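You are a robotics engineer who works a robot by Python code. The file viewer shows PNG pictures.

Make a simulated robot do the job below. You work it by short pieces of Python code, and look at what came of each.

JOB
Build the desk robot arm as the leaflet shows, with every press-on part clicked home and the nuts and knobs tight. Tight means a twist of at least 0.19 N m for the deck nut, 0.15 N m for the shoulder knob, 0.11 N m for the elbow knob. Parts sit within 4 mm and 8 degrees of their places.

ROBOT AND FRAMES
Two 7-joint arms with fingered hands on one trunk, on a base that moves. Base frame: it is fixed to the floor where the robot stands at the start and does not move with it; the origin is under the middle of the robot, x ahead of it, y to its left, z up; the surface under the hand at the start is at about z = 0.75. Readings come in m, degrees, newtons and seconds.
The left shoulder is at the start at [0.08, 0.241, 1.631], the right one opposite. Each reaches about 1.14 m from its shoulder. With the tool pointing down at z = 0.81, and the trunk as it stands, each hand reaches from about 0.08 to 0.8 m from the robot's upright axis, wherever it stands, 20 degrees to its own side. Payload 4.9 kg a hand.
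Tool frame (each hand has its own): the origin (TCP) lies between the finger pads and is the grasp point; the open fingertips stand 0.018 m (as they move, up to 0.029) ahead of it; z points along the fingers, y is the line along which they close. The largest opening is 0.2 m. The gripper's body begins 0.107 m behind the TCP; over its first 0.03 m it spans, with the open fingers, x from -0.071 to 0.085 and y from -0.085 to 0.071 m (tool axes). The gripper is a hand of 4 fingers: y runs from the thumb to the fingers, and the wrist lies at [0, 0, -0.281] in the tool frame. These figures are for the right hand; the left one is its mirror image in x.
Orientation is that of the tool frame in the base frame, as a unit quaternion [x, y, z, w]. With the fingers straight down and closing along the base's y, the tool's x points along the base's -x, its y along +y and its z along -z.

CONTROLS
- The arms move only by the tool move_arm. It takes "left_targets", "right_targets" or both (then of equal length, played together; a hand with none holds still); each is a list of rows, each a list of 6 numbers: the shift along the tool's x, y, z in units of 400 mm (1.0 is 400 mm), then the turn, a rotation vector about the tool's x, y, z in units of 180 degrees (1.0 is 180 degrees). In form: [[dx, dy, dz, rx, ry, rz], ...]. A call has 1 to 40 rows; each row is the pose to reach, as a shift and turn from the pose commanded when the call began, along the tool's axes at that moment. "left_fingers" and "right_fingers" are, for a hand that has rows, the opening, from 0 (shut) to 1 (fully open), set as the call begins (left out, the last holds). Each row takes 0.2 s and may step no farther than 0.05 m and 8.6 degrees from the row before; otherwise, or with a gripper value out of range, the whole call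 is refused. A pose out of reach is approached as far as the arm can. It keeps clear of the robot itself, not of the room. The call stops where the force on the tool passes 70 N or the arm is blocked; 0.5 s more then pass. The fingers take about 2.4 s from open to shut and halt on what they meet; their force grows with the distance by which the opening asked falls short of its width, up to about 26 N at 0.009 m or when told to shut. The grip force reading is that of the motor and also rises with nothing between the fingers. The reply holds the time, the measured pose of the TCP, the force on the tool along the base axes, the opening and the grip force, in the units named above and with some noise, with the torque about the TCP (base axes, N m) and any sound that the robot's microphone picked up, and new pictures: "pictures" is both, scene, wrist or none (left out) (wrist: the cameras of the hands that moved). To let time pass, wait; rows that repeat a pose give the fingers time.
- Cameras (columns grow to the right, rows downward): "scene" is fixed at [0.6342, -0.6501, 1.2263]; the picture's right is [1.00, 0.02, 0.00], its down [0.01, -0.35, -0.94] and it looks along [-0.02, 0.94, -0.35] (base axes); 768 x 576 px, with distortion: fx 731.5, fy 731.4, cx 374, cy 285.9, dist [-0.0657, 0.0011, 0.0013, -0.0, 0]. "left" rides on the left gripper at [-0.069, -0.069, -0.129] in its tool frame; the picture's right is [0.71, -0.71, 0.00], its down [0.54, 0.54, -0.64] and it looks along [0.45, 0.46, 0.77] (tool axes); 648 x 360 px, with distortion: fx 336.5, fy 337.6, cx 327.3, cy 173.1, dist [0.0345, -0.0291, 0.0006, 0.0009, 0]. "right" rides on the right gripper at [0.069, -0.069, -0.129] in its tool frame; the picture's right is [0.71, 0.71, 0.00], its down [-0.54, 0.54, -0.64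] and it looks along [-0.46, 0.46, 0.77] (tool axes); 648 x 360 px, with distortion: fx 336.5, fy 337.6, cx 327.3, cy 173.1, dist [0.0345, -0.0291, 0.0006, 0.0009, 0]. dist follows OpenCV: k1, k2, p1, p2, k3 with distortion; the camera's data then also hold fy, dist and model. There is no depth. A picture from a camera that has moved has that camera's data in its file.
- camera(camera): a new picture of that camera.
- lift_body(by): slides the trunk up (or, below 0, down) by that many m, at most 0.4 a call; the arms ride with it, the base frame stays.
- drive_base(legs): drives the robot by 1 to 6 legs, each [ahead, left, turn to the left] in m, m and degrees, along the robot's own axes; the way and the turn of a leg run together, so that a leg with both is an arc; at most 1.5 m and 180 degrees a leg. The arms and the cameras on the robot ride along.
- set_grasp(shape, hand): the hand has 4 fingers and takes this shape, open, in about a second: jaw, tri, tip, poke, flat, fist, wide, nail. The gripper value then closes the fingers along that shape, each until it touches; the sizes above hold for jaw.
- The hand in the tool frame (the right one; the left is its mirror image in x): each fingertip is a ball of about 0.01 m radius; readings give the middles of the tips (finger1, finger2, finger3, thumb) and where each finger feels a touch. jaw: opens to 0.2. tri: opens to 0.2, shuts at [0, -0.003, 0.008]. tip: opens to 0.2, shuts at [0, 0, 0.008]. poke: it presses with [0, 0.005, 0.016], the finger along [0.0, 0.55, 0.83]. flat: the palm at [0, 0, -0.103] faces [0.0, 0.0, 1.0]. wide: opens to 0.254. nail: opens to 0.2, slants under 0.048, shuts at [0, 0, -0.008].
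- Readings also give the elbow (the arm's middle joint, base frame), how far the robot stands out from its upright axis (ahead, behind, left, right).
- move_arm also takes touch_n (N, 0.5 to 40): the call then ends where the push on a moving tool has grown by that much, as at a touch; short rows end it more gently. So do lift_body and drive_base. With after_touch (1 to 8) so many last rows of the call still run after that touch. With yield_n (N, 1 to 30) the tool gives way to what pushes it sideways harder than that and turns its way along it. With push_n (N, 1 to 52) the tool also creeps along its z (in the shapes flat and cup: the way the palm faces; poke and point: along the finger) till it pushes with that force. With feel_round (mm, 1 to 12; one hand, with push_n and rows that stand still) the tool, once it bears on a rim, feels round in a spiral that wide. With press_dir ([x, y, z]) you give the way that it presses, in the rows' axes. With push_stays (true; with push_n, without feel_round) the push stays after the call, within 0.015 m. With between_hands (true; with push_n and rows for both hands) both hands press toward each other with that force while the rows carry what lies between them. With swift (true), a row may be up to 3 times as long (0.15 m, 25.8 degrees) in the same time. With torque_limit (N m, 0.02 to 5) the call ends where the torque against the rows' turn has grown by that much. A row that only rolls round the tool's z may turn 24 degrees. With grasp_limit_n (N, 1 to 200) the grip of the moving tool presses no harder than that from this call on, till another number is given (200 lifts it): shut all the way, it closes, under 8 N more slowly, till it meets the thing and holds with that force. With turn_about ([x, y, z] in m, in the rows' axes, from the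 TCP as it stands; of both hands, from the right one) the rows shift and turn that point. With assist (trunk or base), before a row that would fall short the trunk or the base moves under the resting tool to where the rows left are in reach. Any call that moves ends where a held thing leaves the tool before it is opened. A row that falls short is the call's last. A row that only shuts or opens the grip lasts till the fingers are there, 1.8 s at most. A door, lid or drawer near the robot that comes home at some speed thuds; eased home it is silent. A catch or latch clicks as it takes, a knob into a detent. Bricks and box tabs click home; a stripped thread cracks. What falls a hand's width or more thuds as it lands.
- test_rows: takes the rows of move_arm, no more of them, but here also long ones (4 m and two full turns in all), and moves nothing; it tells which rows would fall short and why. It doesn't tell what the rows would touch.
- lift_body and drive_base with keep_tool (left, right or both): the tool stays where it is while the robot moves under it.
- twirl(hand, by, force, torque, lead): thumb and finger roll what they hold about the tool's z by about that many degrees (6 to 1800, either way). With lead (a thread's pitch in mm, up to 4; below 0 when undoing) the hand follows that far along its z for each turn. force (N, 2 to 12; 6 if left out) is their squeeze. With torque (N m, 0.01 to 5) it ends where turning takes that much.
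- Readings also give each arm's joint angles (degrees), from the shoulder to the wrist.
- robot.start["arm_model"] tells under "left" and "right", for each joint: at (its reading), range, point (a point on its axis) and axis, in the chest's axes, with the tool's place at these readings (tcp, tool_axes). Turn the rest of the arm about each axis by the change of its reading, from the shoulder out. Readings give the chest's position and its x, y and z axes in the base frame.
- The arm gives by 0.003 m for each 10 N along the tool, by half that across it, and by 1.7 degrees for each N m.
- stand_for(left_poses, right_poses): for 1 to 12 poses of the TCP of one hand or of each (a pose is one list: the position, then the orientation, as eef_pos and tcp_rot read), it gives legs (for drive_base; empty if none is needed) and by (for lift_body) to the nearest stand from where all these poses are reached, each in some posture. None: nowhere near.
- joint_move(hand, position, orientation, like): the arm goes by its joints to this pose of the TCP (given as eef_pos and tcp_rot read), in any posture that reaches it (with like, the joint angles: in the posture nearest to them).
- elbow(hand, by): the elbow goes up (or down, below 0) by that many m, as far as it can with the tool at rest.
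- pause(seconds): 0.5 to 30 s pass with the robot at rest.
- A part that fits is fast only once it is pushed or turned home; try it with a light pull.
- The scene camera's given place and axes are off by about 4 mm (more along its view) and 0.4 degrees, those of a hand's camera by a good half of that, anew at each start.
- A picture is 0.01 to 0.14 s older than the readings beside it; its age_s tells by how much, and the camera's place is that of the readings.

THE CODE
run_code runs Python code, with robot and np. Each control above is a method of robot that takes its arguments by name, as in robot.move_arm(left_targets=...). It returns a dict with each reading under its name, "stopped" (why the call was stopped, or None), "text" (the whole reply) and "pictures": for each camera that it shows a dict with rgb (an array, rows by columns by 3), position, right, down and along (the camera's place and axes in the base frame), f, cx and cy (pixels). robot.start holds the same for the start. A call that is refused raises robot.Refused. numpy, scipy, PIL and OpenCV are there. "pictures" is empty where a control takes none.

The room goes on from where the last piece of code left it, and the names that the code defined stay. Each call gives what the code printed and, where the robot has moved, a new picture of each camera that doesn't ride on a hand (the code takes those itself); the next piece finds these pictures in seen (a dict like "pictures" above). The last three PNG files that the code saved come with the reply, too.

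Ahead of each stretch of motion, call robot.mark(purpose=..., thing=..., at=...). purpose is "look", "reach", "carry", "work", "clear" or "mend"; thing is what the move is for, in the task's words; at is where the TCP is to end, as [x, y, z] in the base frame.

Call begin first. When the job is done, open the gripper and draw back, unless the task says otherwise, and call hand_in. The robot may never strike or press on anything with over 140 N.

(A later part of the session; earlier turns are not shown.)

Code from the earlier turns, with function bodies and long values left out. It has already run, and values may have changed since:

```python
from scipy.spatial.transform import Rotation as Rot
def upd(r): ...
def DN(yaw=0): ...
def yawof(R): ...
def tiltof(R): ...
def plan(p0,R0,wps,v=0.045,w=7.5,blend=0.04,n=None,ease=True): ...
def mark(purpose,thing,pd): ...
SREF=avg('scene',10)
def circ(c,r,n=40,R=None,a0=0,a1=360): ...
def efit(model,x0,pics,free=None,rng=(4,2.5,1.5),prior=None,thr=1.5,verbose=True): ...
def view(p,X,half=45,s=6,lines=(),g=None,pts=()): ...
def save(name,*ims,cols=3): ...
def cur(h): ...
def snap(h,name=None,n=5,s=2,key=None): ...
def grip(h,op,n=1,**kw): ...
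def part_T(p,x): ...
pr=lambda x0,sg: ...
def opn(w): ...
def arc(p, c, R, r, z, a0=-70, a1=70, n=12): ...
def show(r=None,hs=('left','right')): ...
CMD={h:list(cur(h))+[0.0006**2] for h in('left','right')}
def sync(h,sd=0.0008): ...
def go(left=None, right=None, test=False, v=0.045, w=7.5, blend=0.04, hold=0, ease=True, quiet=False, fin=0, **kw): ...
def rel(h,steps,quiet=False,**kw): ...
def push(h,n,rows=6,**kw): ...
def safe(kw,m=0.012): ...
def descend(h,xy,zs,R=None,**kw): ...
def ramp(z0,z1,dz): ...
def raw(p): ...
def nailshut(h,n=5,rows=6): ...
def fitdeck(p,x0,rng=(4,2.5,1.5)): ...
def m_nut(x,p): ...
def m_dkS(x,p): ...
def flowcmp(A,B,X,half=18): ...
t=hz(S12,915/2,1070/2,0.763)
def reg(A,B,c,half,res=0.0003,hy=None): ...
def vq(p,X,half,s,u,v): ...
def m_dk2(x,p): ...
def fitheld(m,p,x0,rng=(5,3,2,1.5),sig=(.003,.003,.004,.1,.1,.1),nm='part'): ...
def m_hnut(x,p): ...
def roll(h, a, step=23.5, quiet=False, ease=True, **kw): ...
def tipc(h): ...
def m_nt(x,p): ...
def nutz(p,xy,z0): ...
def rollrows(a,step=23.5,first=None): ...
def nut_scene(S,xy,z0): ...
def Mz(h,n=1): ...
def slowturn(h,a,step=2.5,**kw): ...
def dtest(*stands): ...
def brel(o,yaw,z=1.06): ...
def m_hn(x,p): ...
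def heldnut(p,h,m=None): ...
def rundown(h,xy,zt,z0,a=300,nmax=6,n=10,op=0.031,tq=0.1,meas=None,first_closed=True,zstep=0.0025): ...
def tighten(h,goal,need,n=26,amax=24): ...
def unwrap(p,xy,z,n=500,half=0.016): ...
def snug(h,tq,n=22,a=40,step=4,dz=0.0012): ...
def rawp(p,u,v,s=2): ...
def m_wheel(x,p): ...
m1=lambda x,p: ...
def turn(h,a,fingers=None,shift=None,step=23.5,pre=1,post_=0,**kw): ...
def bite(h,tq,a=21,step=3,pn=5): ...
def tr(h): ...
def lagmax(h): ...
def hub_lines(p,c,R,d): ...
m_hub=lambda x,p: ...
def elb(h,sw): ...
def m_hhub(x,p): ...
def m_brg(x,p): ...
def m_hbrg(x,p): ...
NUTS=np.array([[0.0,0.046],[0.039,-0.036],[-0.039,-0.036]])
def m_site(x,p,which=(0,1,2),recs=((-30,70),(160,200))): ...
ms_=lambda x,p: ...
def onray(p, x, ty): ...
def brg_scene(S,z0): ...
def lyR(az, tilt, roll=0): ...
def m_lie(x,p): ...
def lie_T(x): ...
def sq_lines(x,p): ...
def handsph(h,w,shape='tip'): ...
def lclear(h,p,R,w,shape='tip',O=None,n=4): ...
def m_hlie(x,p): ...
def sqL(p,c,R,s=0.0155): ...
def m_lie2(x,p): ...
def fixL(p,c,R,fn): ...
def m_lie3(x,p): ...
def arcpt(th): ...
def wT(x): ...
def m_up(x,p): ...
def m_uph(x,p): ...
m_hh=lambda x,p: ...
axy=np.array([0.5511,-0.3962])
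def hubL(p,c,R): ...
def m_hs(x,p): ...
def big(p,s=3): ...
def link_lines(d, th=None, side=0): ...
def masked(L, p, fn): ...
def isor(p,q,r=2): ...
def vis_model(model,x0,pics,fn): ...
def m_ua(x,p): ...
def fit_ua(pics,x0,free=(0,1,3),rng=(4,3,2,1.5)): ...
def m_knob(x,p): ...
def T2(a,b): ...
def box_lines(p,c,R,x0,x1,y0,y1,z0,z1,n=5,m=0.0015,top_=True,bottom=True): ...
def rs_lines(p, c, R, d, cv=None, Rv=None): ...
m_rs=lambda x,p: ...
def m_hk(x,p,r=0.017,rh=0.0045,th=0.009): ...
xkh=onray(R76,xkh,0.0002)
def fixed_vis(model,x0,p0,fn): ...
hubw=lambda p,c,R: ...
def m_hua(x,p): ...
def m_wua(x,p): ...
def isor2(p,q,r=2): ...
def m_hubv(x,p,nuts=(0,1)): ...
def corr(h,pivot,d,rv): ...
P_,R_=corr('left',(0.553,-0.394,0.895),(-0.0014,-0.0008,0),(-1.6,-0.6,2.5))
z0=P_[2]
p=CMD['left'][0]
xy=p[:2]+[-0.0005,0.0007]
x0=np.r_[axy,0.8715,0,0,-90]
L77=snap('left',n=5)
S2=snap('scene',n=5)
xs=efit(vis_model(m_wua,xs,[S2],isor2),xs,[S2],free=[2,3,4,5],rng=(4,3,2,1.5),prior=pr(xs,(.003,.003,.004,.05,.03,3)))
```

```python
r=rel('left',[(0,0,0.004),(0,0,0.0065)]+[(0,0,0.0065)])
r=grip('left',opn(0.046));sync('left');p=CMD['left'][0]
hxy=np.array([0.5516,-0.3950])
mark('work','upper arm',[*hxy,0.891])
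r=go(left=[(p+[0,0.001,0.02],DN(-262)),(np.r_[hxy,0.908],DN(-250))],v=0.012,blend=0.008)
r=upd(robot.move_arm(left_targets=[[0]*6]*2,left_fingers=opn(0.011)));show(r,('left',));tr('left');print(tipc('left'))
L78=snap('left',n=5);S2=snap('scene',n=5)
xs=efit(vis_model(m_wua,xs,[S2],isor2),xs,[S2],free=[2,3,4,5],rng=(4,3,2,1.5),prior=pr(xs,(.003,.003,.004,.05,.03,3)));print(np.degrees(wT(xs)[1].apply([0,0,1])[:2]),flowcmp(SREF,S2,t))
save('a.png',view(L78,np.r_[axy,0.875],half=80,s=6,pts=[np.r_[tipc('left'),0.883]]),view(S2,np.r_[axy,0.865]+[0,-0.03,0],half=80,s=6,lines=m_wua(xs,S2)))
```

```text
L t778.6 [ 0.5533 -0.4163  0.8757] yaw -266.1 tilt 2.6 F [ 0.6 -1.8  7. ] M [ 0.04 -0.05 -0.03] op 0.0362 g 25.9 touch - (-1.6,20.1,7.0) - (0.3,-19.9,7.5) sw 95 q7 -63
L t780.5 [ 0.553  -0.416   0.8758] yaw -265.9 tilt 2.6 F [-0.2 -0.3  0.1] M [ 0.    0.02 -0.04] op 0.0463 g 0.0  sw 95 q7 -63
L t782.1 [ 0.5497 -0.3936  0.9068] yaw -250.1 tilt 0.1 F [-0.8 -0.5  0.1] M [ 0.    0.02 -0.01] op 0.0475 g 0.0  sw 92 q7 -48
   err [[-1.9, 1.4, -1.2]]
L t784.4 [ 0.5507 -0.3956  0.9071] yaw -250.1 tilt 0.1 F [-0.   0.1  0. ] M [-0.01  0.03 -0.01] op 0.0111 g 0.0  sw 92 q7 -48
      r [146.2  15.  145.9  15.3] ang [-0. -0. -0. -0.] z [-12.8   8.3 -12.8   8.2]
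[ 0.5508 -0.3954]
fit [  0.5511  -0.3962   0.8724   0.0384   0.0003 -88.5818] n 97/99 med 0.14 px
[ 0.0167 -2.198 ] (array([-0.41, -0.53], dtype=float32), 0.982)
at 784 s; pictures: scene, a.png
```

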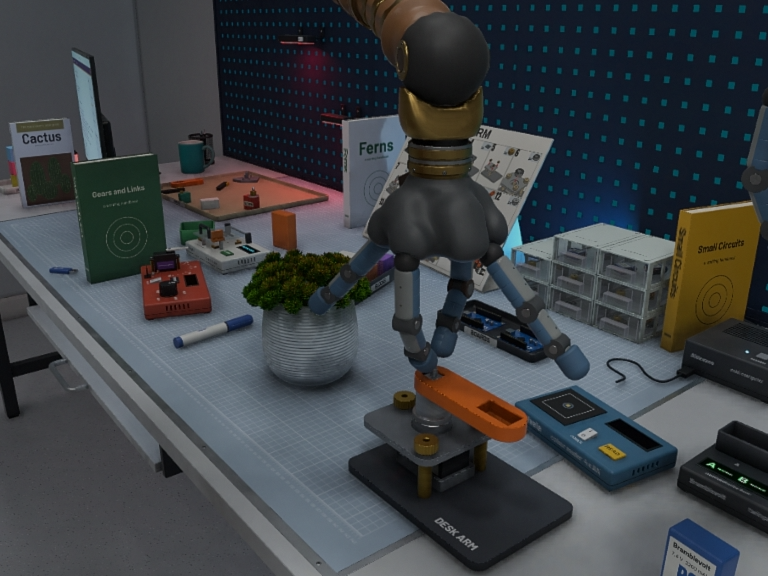

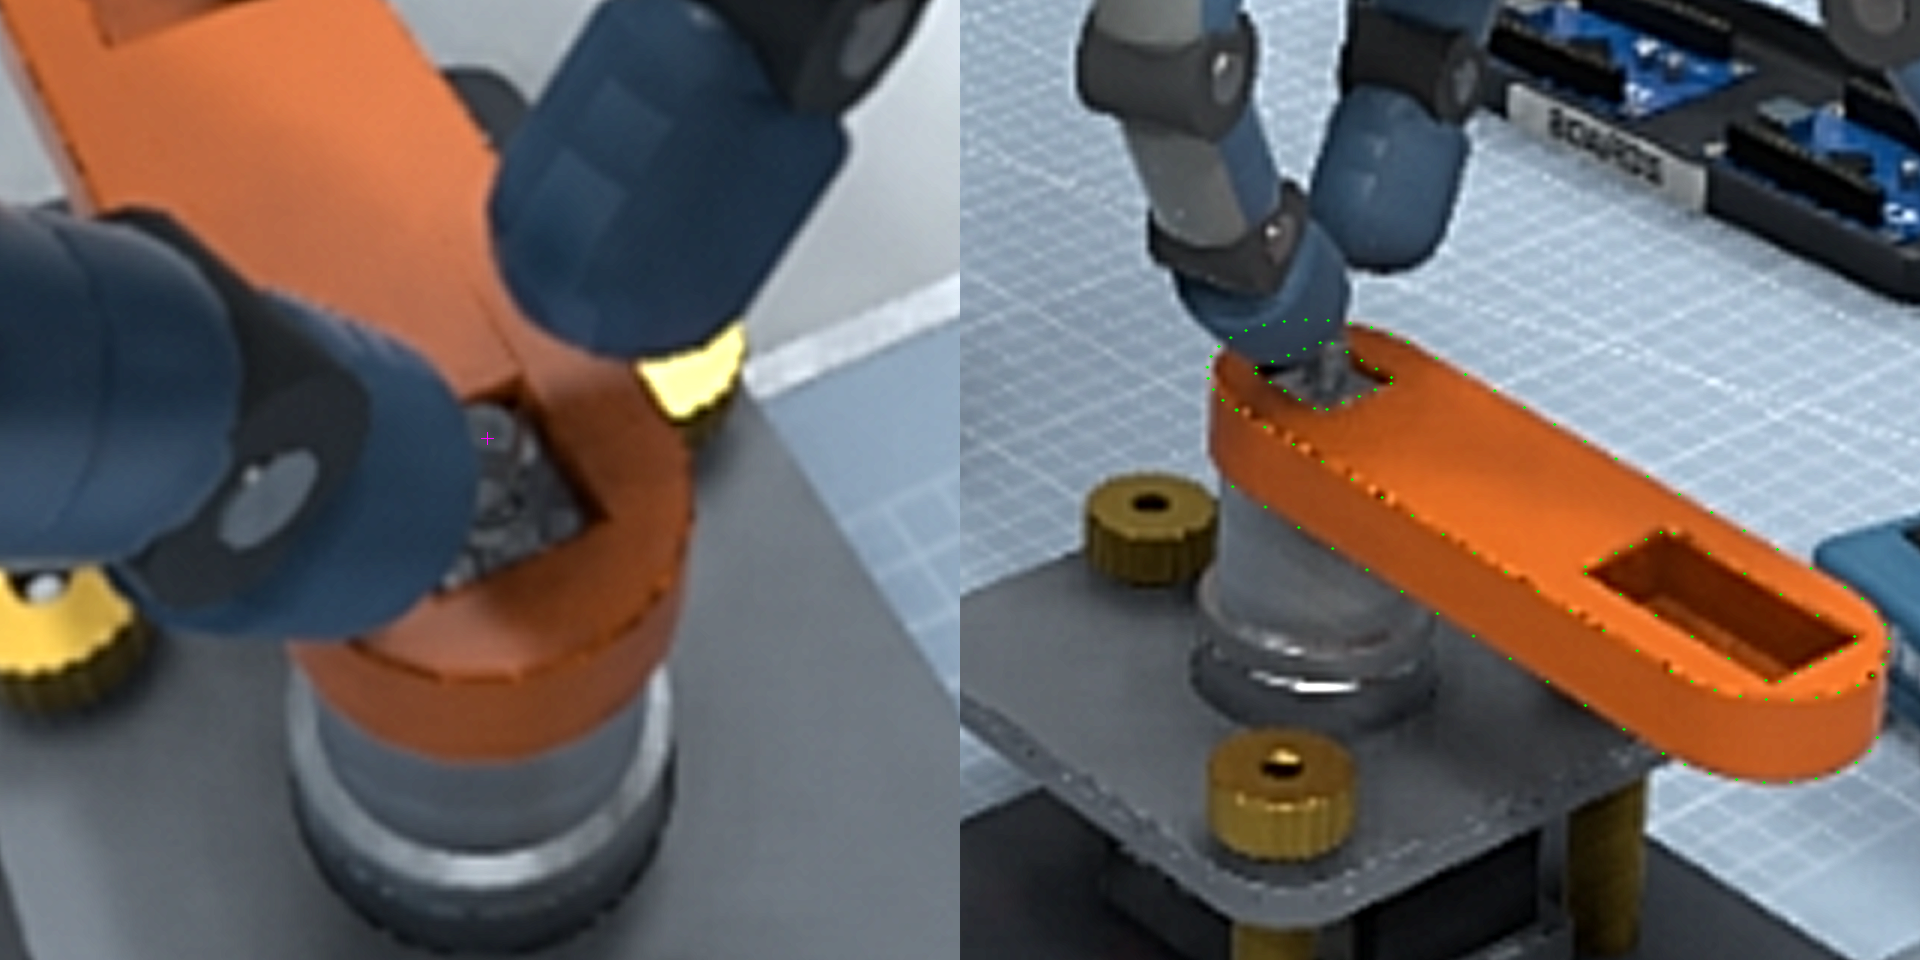

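```python
p=CMD['left'][0];xy=p[:2]+[0.0,0.0008]
r=descend('left',xy,[0.902,0.897,0.894,0.892,0.890,0.888],touch_n=3)
r=push('left',28,rows=6);tr('left')
L78=snap('left',n=5);S2=snap('scene',n=5)
xs=efit(vis_model(m_wua,xs,[S2],isor2),xs,[S2],free=[2,3,4,5],rng=(5,4,3,2,1.5),prior=pr(xs,(.003,.003,.004,.05,.03,3)));print(np.degrees(wT(xs)[1].apply([0,0,1])[:2]),flowcmp(SREF,S2,t))
save('a.png',view(L78,np.r_[axy,0.875],half=80,s=6),view(S2,np.r_[axy,0.865]+[0,-0.03,0],half=80,s=6,lines=m_wua(xs,S2)))
```

```text
STOPPED: stopped in row 5 (left hand): the force on the tool changed by as much as was asked; the commanded pose now lies on the row's line, as far along as the tool got
  * heard : snap
L t785.9 [ 0.5515 -0.3958  0.8936] yaw -250.1 tilt 0.2 F [ 0.4 -0.3 -0.2] M [ 0.04  0.02 -0.01] op 0.0112 g 0.1  sw 93 q7 -48
L t787.6 [ 0.5515 -0.3956  0.8897] yaw -250.1 tilt 0.2 F [-0.4  1.9 23. ] M [ 0.1  -0.03  0.05] op 0.0149 g 6.8 touch - (-2.8,8.0,14.6) - (-0.1,-11.9,15.4) sw 93 q7 -48
   F now [-0.2  1.5 21.6]
      r [142.   12.2 142.2  11.7] ang [-0.  4.  0. -0.] z [ -9.5   4.7 -10.    4. ]
fit [  0.5511  -0.3962   0.8715  -0.0031   0.0071 -89.0213] n 78/79 med 0.21 px
[0.4042 0.1757] (array([-0.41, -0.53], dtype=float32), 0.982)
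at 788 s; pictures: scene, a.png
```

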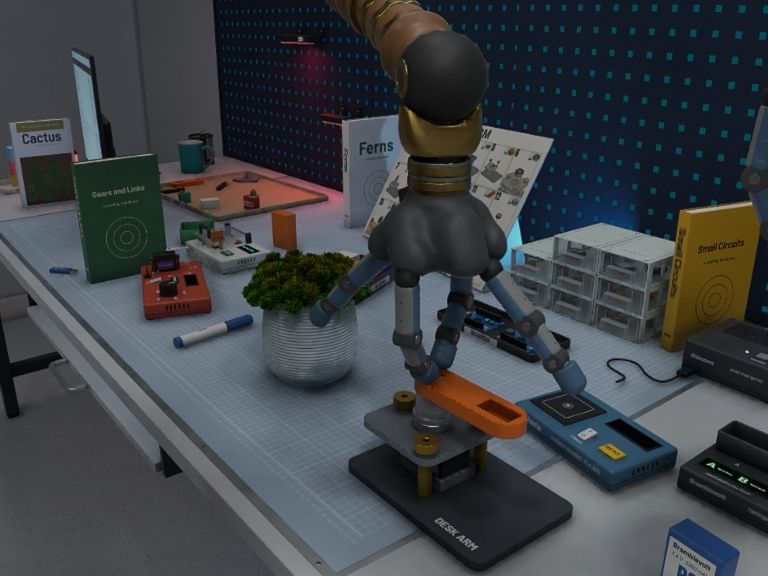

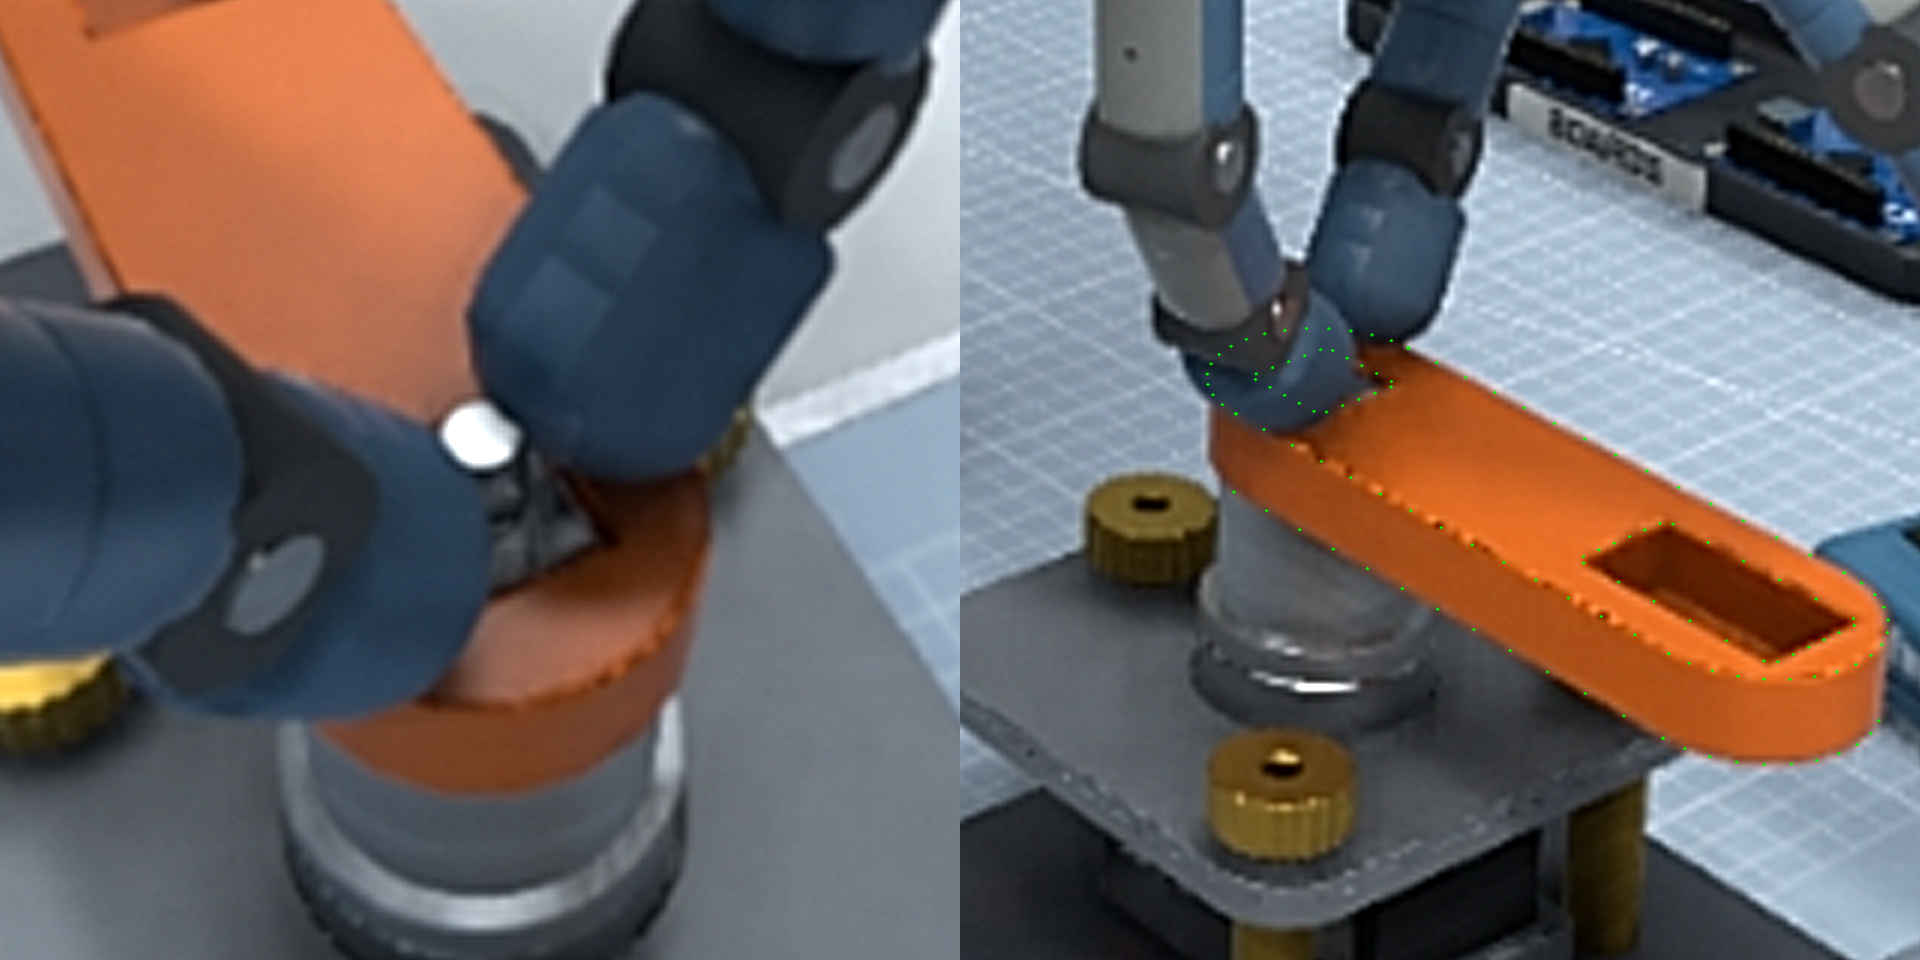

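```python
r=rel('left',[(0,0,0.005),(0,0,0.012),(0,0,0.02)]);sync('left')
pl=CMD['left'][0];tl=brel((0.64,0.30),-200,1.07)
wl=[(pl+[0.005,0.01,0.05],DN(-245)),(np.array([0.66,-0.28,1.05]),DN(-225)),tl]
pr_=CMD['right'][0];wr=[(np.array([0.64,-0.60,1.04]),DN(118)),(np.r_[axy+[0.005,-0.02],0.96],DN(138)),(np.r_[axy,0.903],DN(140))]
safe(dict(left=wl,right=wr))
for (a,_),(b,_) in list(zip(plan(*CMD['left'][:2],wl,v=0.035,n=18),plan(*CMD['right'][:2],wr,v=0.035,n=18)))[::3]: print(round(np.linalg.norm((a-b)[:2]),3),end=' ')
mark('carry','shoulder knob',[*axy,0.89])
r=go(left=wl,right=wr,v=0.035,fin=1,hold=1);tr('right')
R77=snap('right','r.png',n=8);S2=snap('scene',n=8)
x0=xkh.copy();x0[3:]=(R77['tcp'][1].inv()).as_rotvec();xk2=fitheld(m_hk,R77,x0,sig=(.002,.002,.0005,.02,.02,.001),nm='knob');c,R=part_T(R77,xk2)
save('a.png',view(R77,c,half=80,s=6,lines=m_hk(xk2,R77)),view(S2,np.r_[axy,0.885],half=40,s=12,lines=[circ(c,0.017,24),circ(c-[0,0,0.009],0.017,24)]))
```

```text
STOPPED: stopped in row 3 (left hand): the held thing left the tool; the commanded pose is now the measured one
L t789.1 [ 0.5512 -0.3952  0.903 ] yaw -250.0 tilt 0.1 F [-0.  -0.2  0. ] M [-0.02  0.    0.01] op 0.0116 g 0.0  sw 93 q7 -48
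 check left ('plant', 0.078) monitor 0.365 ikerr 0.00 q [ 58  86 -99 109  84 -83 -43]
 check right ('plant', 0.177) monitor 0.934 ikerr 0.00 q [  29   78 -118  116   66  -72 -151]
12 every row is in reach
0.324 0.277 0.251 0.254 0.289 0.344 L t793.7 [ 0.7828 -0.1136  1.0692] yaw -200.3 tilt 0.1 F [ 0.6 -0.6 -0.5] M [ 0.02  0.04 -0.05] op 0.0113 g 0.1  sw 96 q7 -42
R t793.7 [ 0.5517 -0.3945  0.9035] yaw -220.3 tilt 0.2 F [ 0.2  0.1 -0.2] M [-0.02  0.03 -0.02] op 0.0291 g 10.1 touch (15.1,0.3,8.2) (-0.1,16.5,8.0) (-16.6,-0.1,7.9) (-0.2,-16.2,8.3) sw 92 q7 -152
   err [[-0.2, -0.7, -0.8], [0.6, 1.7, 0.5]]
      r [22.9 25.  22.7 24. ] ang [ 1. -0. -1.  1.] z [8.2 7.9 7.7 7.8]
knob [ 0.5511 -0.3941  0.8996] axis [-2.3 -6.6] yaw 1.4 in hand [-0.7  0.   3.9]
at 794 s; pictures: scene, r.png, a.png
```

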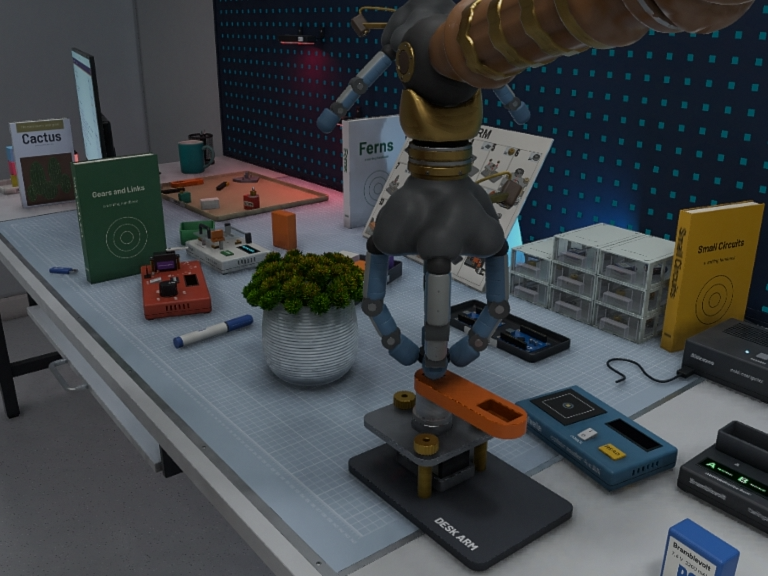

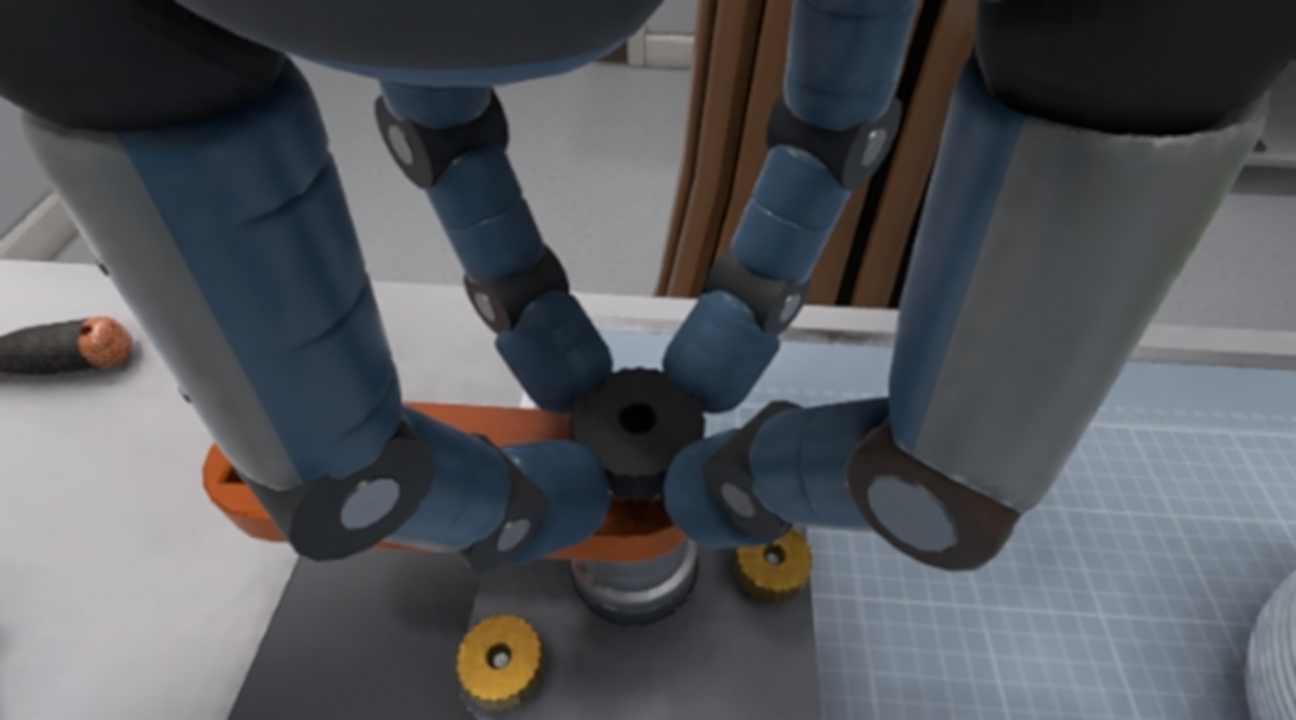

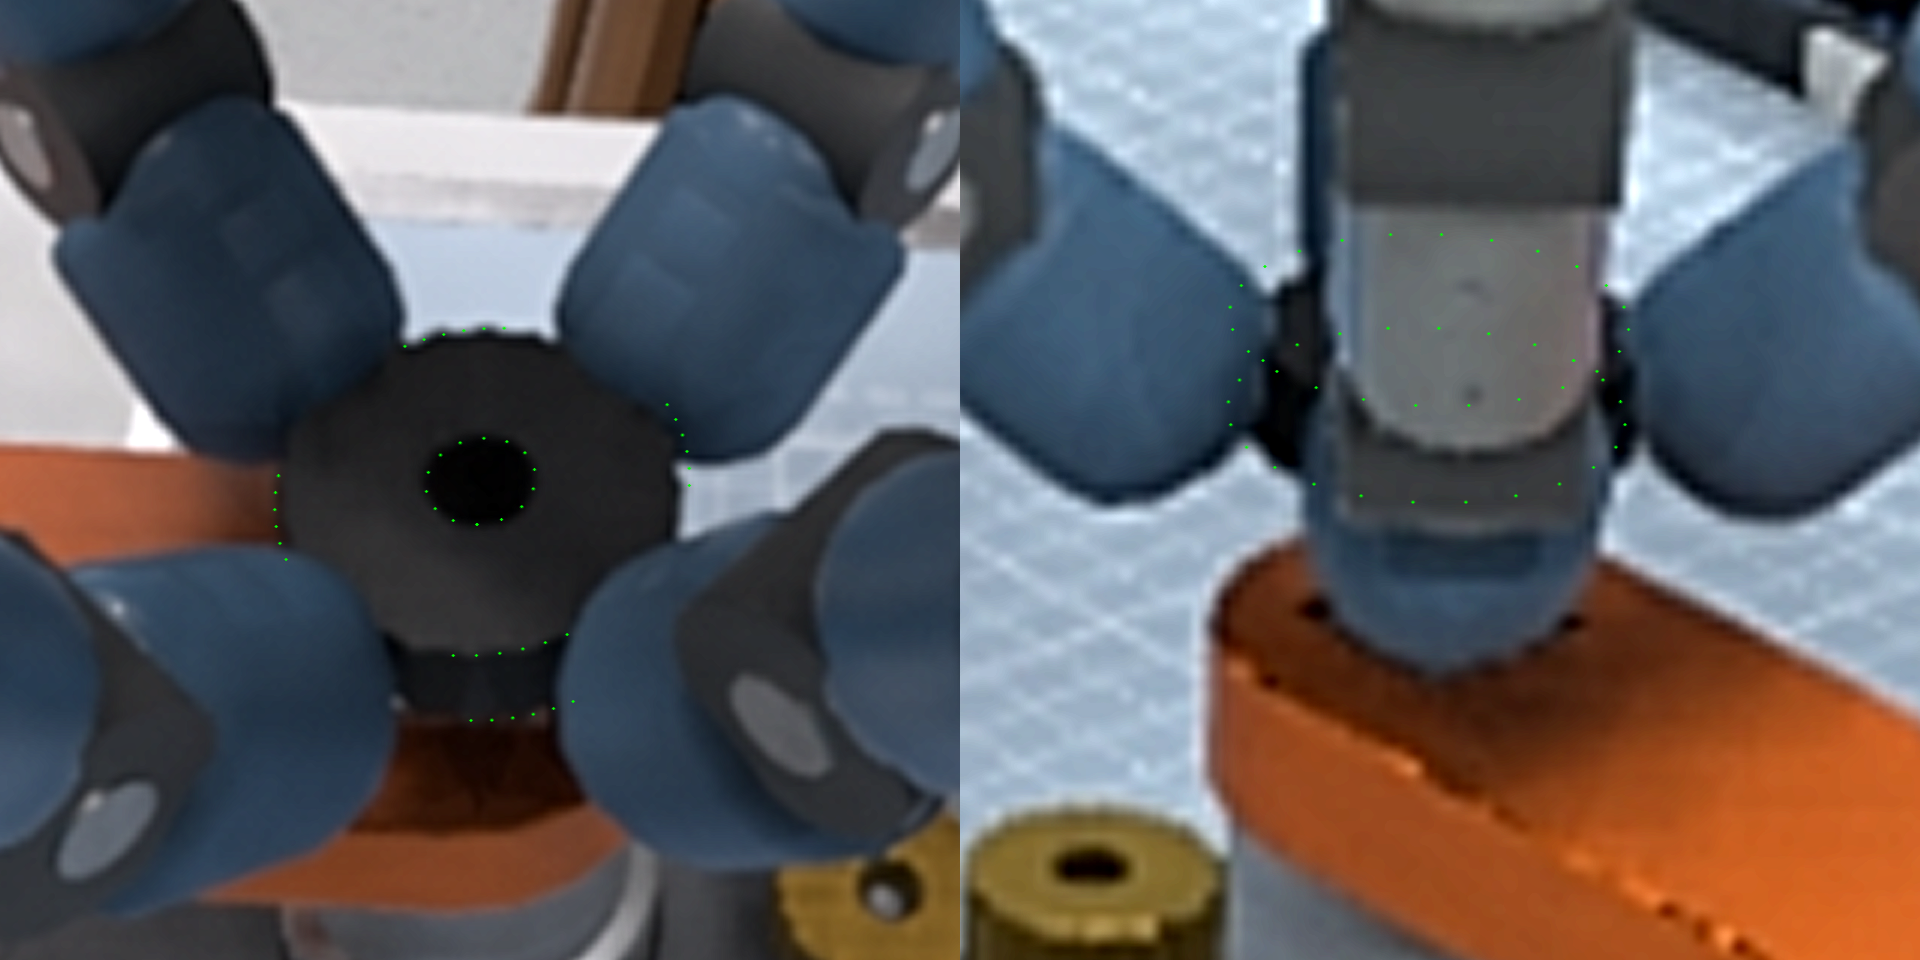

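```python
def m_hubv(x,p,nuts=(0,1)):
    c,R=wT(x);return [arc(p,c,R,0.021,0.022,-60,60,12)]+[circ(c+R.apply(np.r_[NUTS[k],0.0201]),r_,n_) for k in nuts for r_,n_ in((0.0119,24),(0.0035,10))]
x0=np.r_[0.5515,-0.395,0.8069,0,0,0];xhb=efit(m_hubv,x0,[R77],free=[0,1,5],rng=(4,3,2,1.5),prior=pr(x0,(.01,.01,.001,1,1,1)))
d=xhb[:2]-c[:2];print('offset',d)
save('b.png',view(R77,np.r_[axy,0.835],half=120,s=4,lines=m_hubv(xhb,R77)))
assert np.abs(d).max()<0.003
p=CMD['right'][0];xy=p[:2]+d
r=descend('right',xy,[0.901,0.899]+ramp(0.899,0.8885,0.0012),touch_n=2.5)
print('knob bottom',cur('right')[0][2]-0.013)
R78=snap('right',n=5);S2=snap('scene',n=5)
save('a.png',view(R78,cur('right')[0],half=80,s=6),view(S2,np.r_[axy,0.885],half=40,s=12))
```

```text
fit [ 0.55   -0.3959  0.8069  0.      0.      1.4833] n 50/80 med 0.24 px
offset [-0.0011 -0.0018]
STOPPED: stopped in row 7 (right hand): the force on the tool changed by as much as was asked; the commanded pose now lies on the row's line, as far along as the tool got
R t795.6 [ 0.5504 -0.397   0.897 ] yaw -220.1 tilt 0.3 F [-1.8  0.4 -0.3] M [0.01 0.02 0.  ] op 0.0292 g 10.2 touch (16.0,-0.3,8.3) (0.0,16.7,8.1) (-17.0,-0.5,7.9) (-0.4,-16.2,8.5) sw 92 q7 -152
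knob bottom 0.8840029286399123
at 796 s; pictures: scene, b.png, a.png
```

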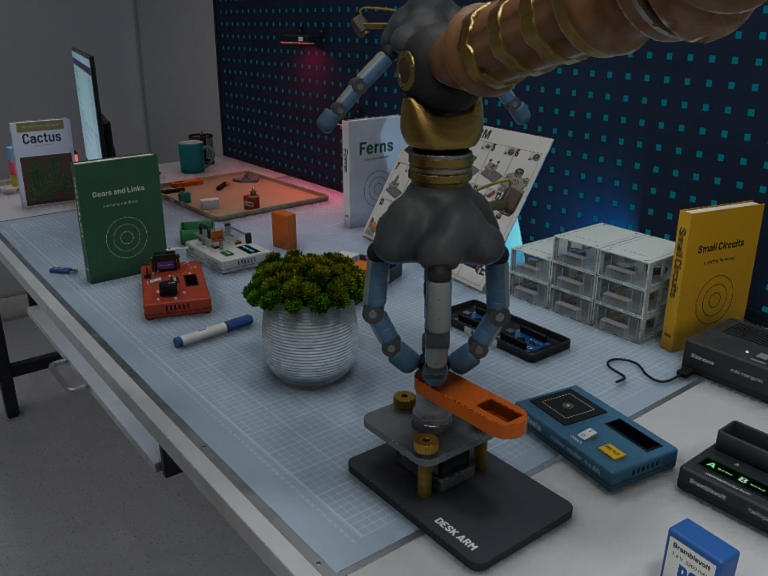

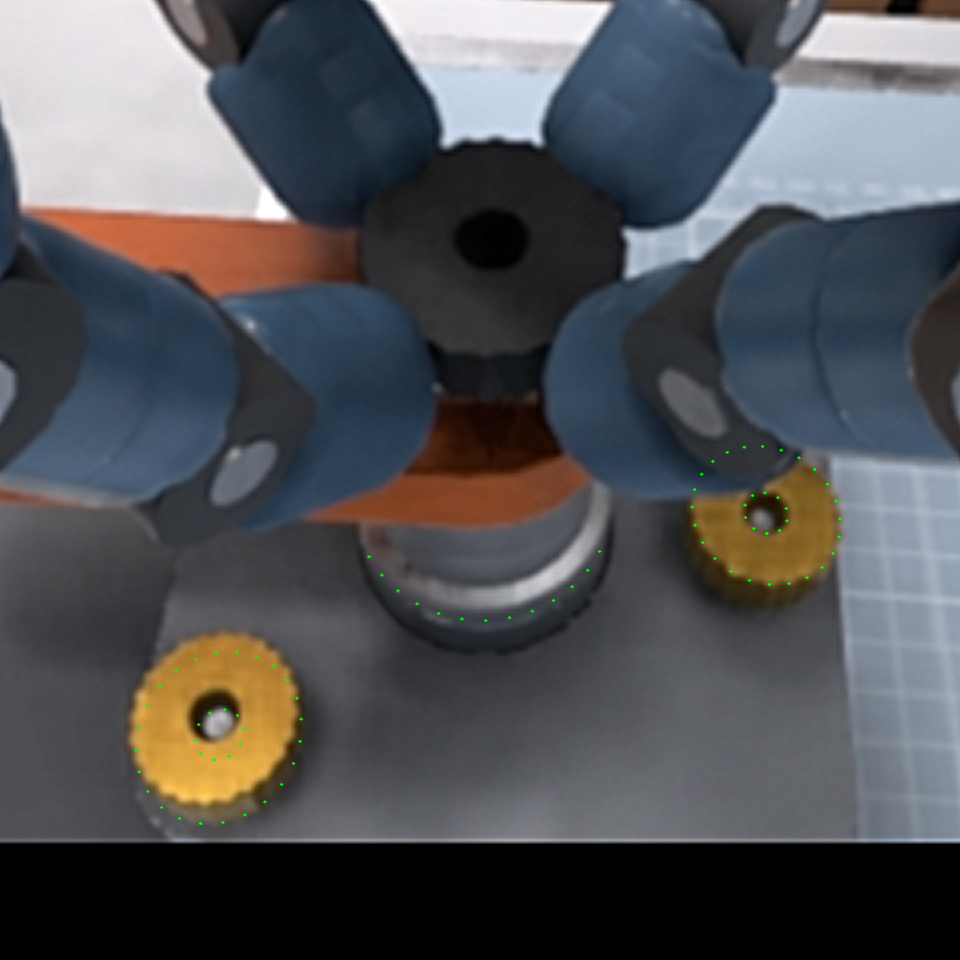

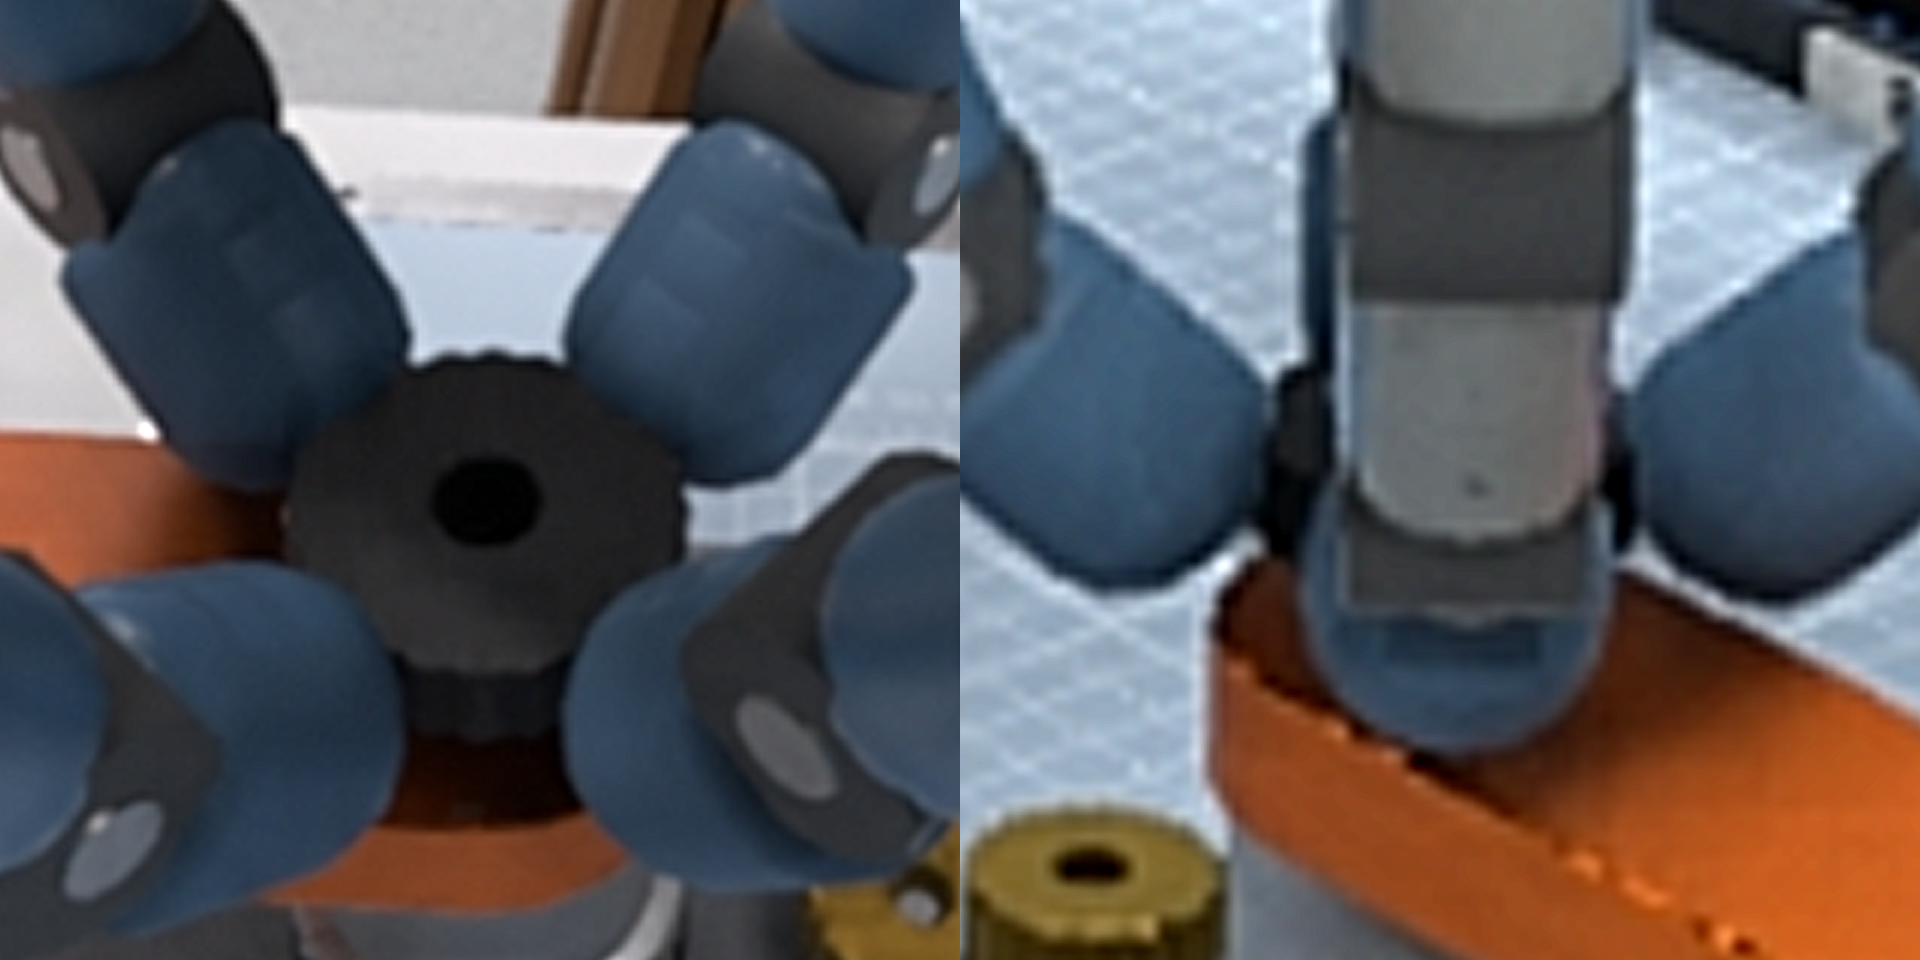

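```python
p=CMD['right'][0];xy=p[:2]+[-0.0014,0.0003]
r=descend('right',xy,ramp(p[2],0.8865,0.001),touch_n=3.5)
print('knob bottom',cur('right')[0][2]-0.013)
R78=snap('right',n=5);S2=snap('scene',n=5)
x0=np.r_[0.5487,-0.396,0.8069,0,0,0];xhb=efit(m_hubv,x0,[R78],free=[0,1,5],rng=(5,4,3,2,1.5),prior=pr(x0,(.01,.01,.001,1,1,1)))
x0=xkh.copy();x0[3:]=(R78['tcp'][1].inv()).as_rotvec();xk2=fitheld(m_hk,R78,x0,sig=(.002,.002,.0005,.002,.002,.001),nm='knob')
save('a.png',view(R78,cur('right')[0]-[0,0,0.03],half=120,s=4,lines=m_hubv(xhb,R78)),view(S2,np.r_[axy,0.885],half=40,s=12))
```

```text
STOPPED: stopped in row 3 (right hand): the force on the tool changed by as much as was asked; the commanded pose now lies on the row's line, as far along as the tool got
R t796.7 [ 0.5504 -0.3971  0.8966] yaw -220.2 tilt 0.2 F [ 1.4  1.3 -0.4] M [ 0.02 -0.01 -0.04] op 0.0291 g 10.0 touch (15.8,0.0,8.0) (0.0,16.2,8.5) (-17.0,-0.2,8.2) (0.7,-17.5,7.7) sw 92 q7 -152
knob bottom 0.8836117763289563
fit [ 0.5483 -0.3966  0.8069  0.      0.     -0.3971] n 75/80 med 0.36 px
knob [ 0.5466 -0.3969  0.8879] axis [-0. -0.] yaw 0.0 in hand [-2.9  2.3  8.7]
at 797 s; pictures: scene, a.png
```

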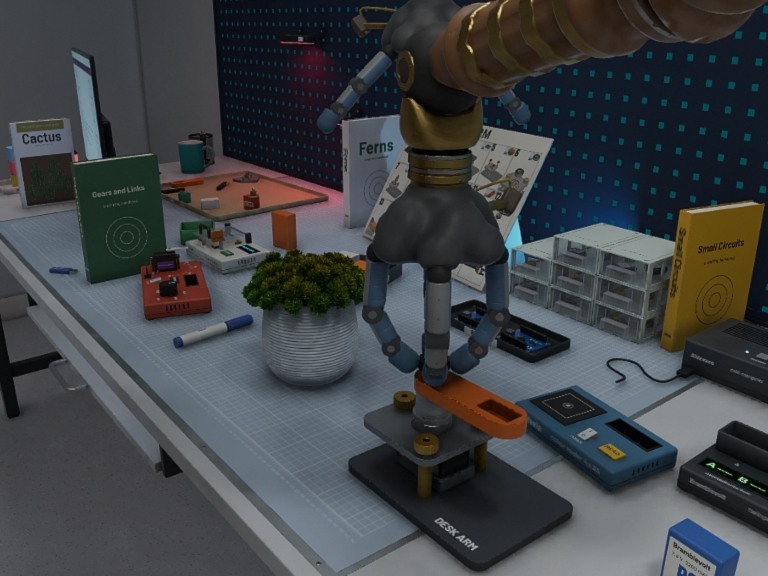

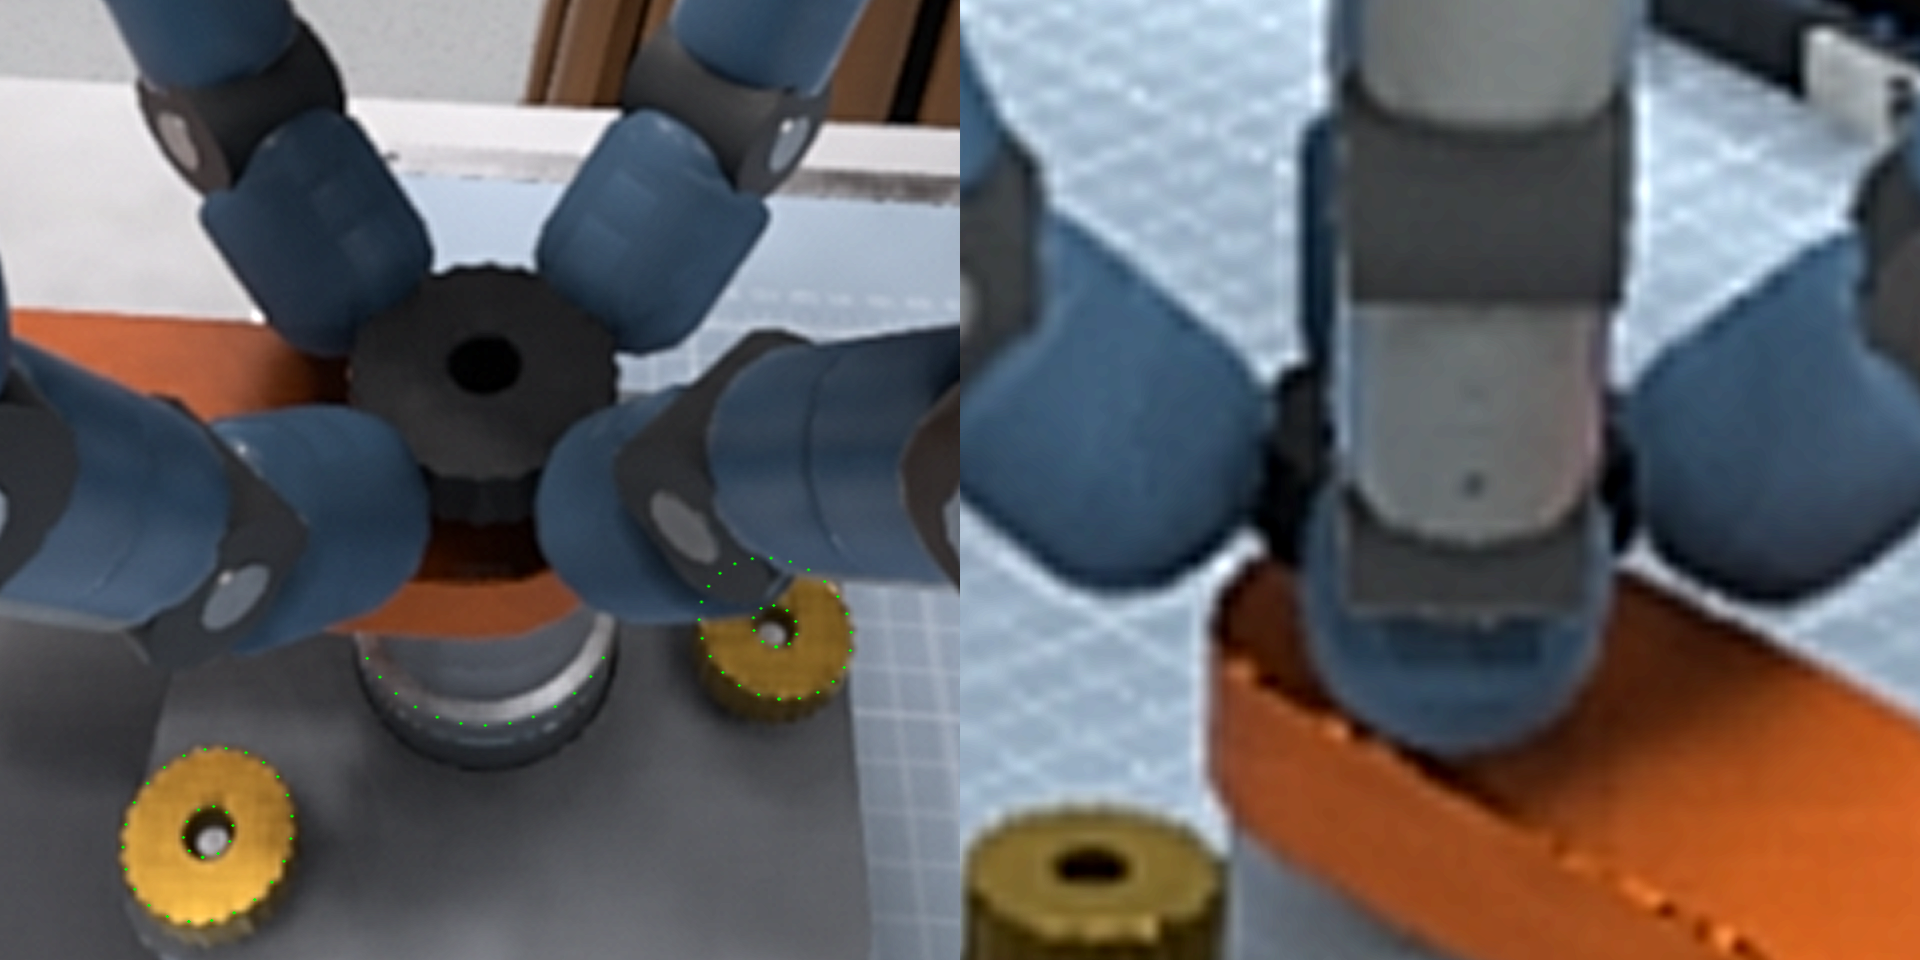

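```python
mark('work','shoulder knob',[*axy,0.89])
r=turn('right',300,shift=np.array([0.0005,0.0006,-0.0022]),grasp_limit_n=10,torque_limit=0.1)
S2=snap('scene',n=5);R78=snap('right');print(flowcmp(SREF,S2,t))
save('a.png',view(R78,cur('right')[0]-[0,0,0.01],half=80,s=6),view(S2,np.r_[axy,0.885],half=40,s=12))
```

```text
R t799.9 [ 0.5509 -0.3961  0.8954] yaw -160.1 tilt 0.4 F [ 0.8 -1.5  1.8] M [-0.   -0.04  0.02] op 0.0292 g 10.1 touch (16.7,0.5,7.9) (0.1,15.7,8.3) (-15.8,0.1,8.0) (0.3,-16.3,7.9) sw 28 q7 109
    turned 300 (np.float64(27.5), ('plant', 0.151, 0.886))
(array([-0.41, -0.54], dtype=float32), 0.983)
at 800 s; pictures: scene, a.png
```

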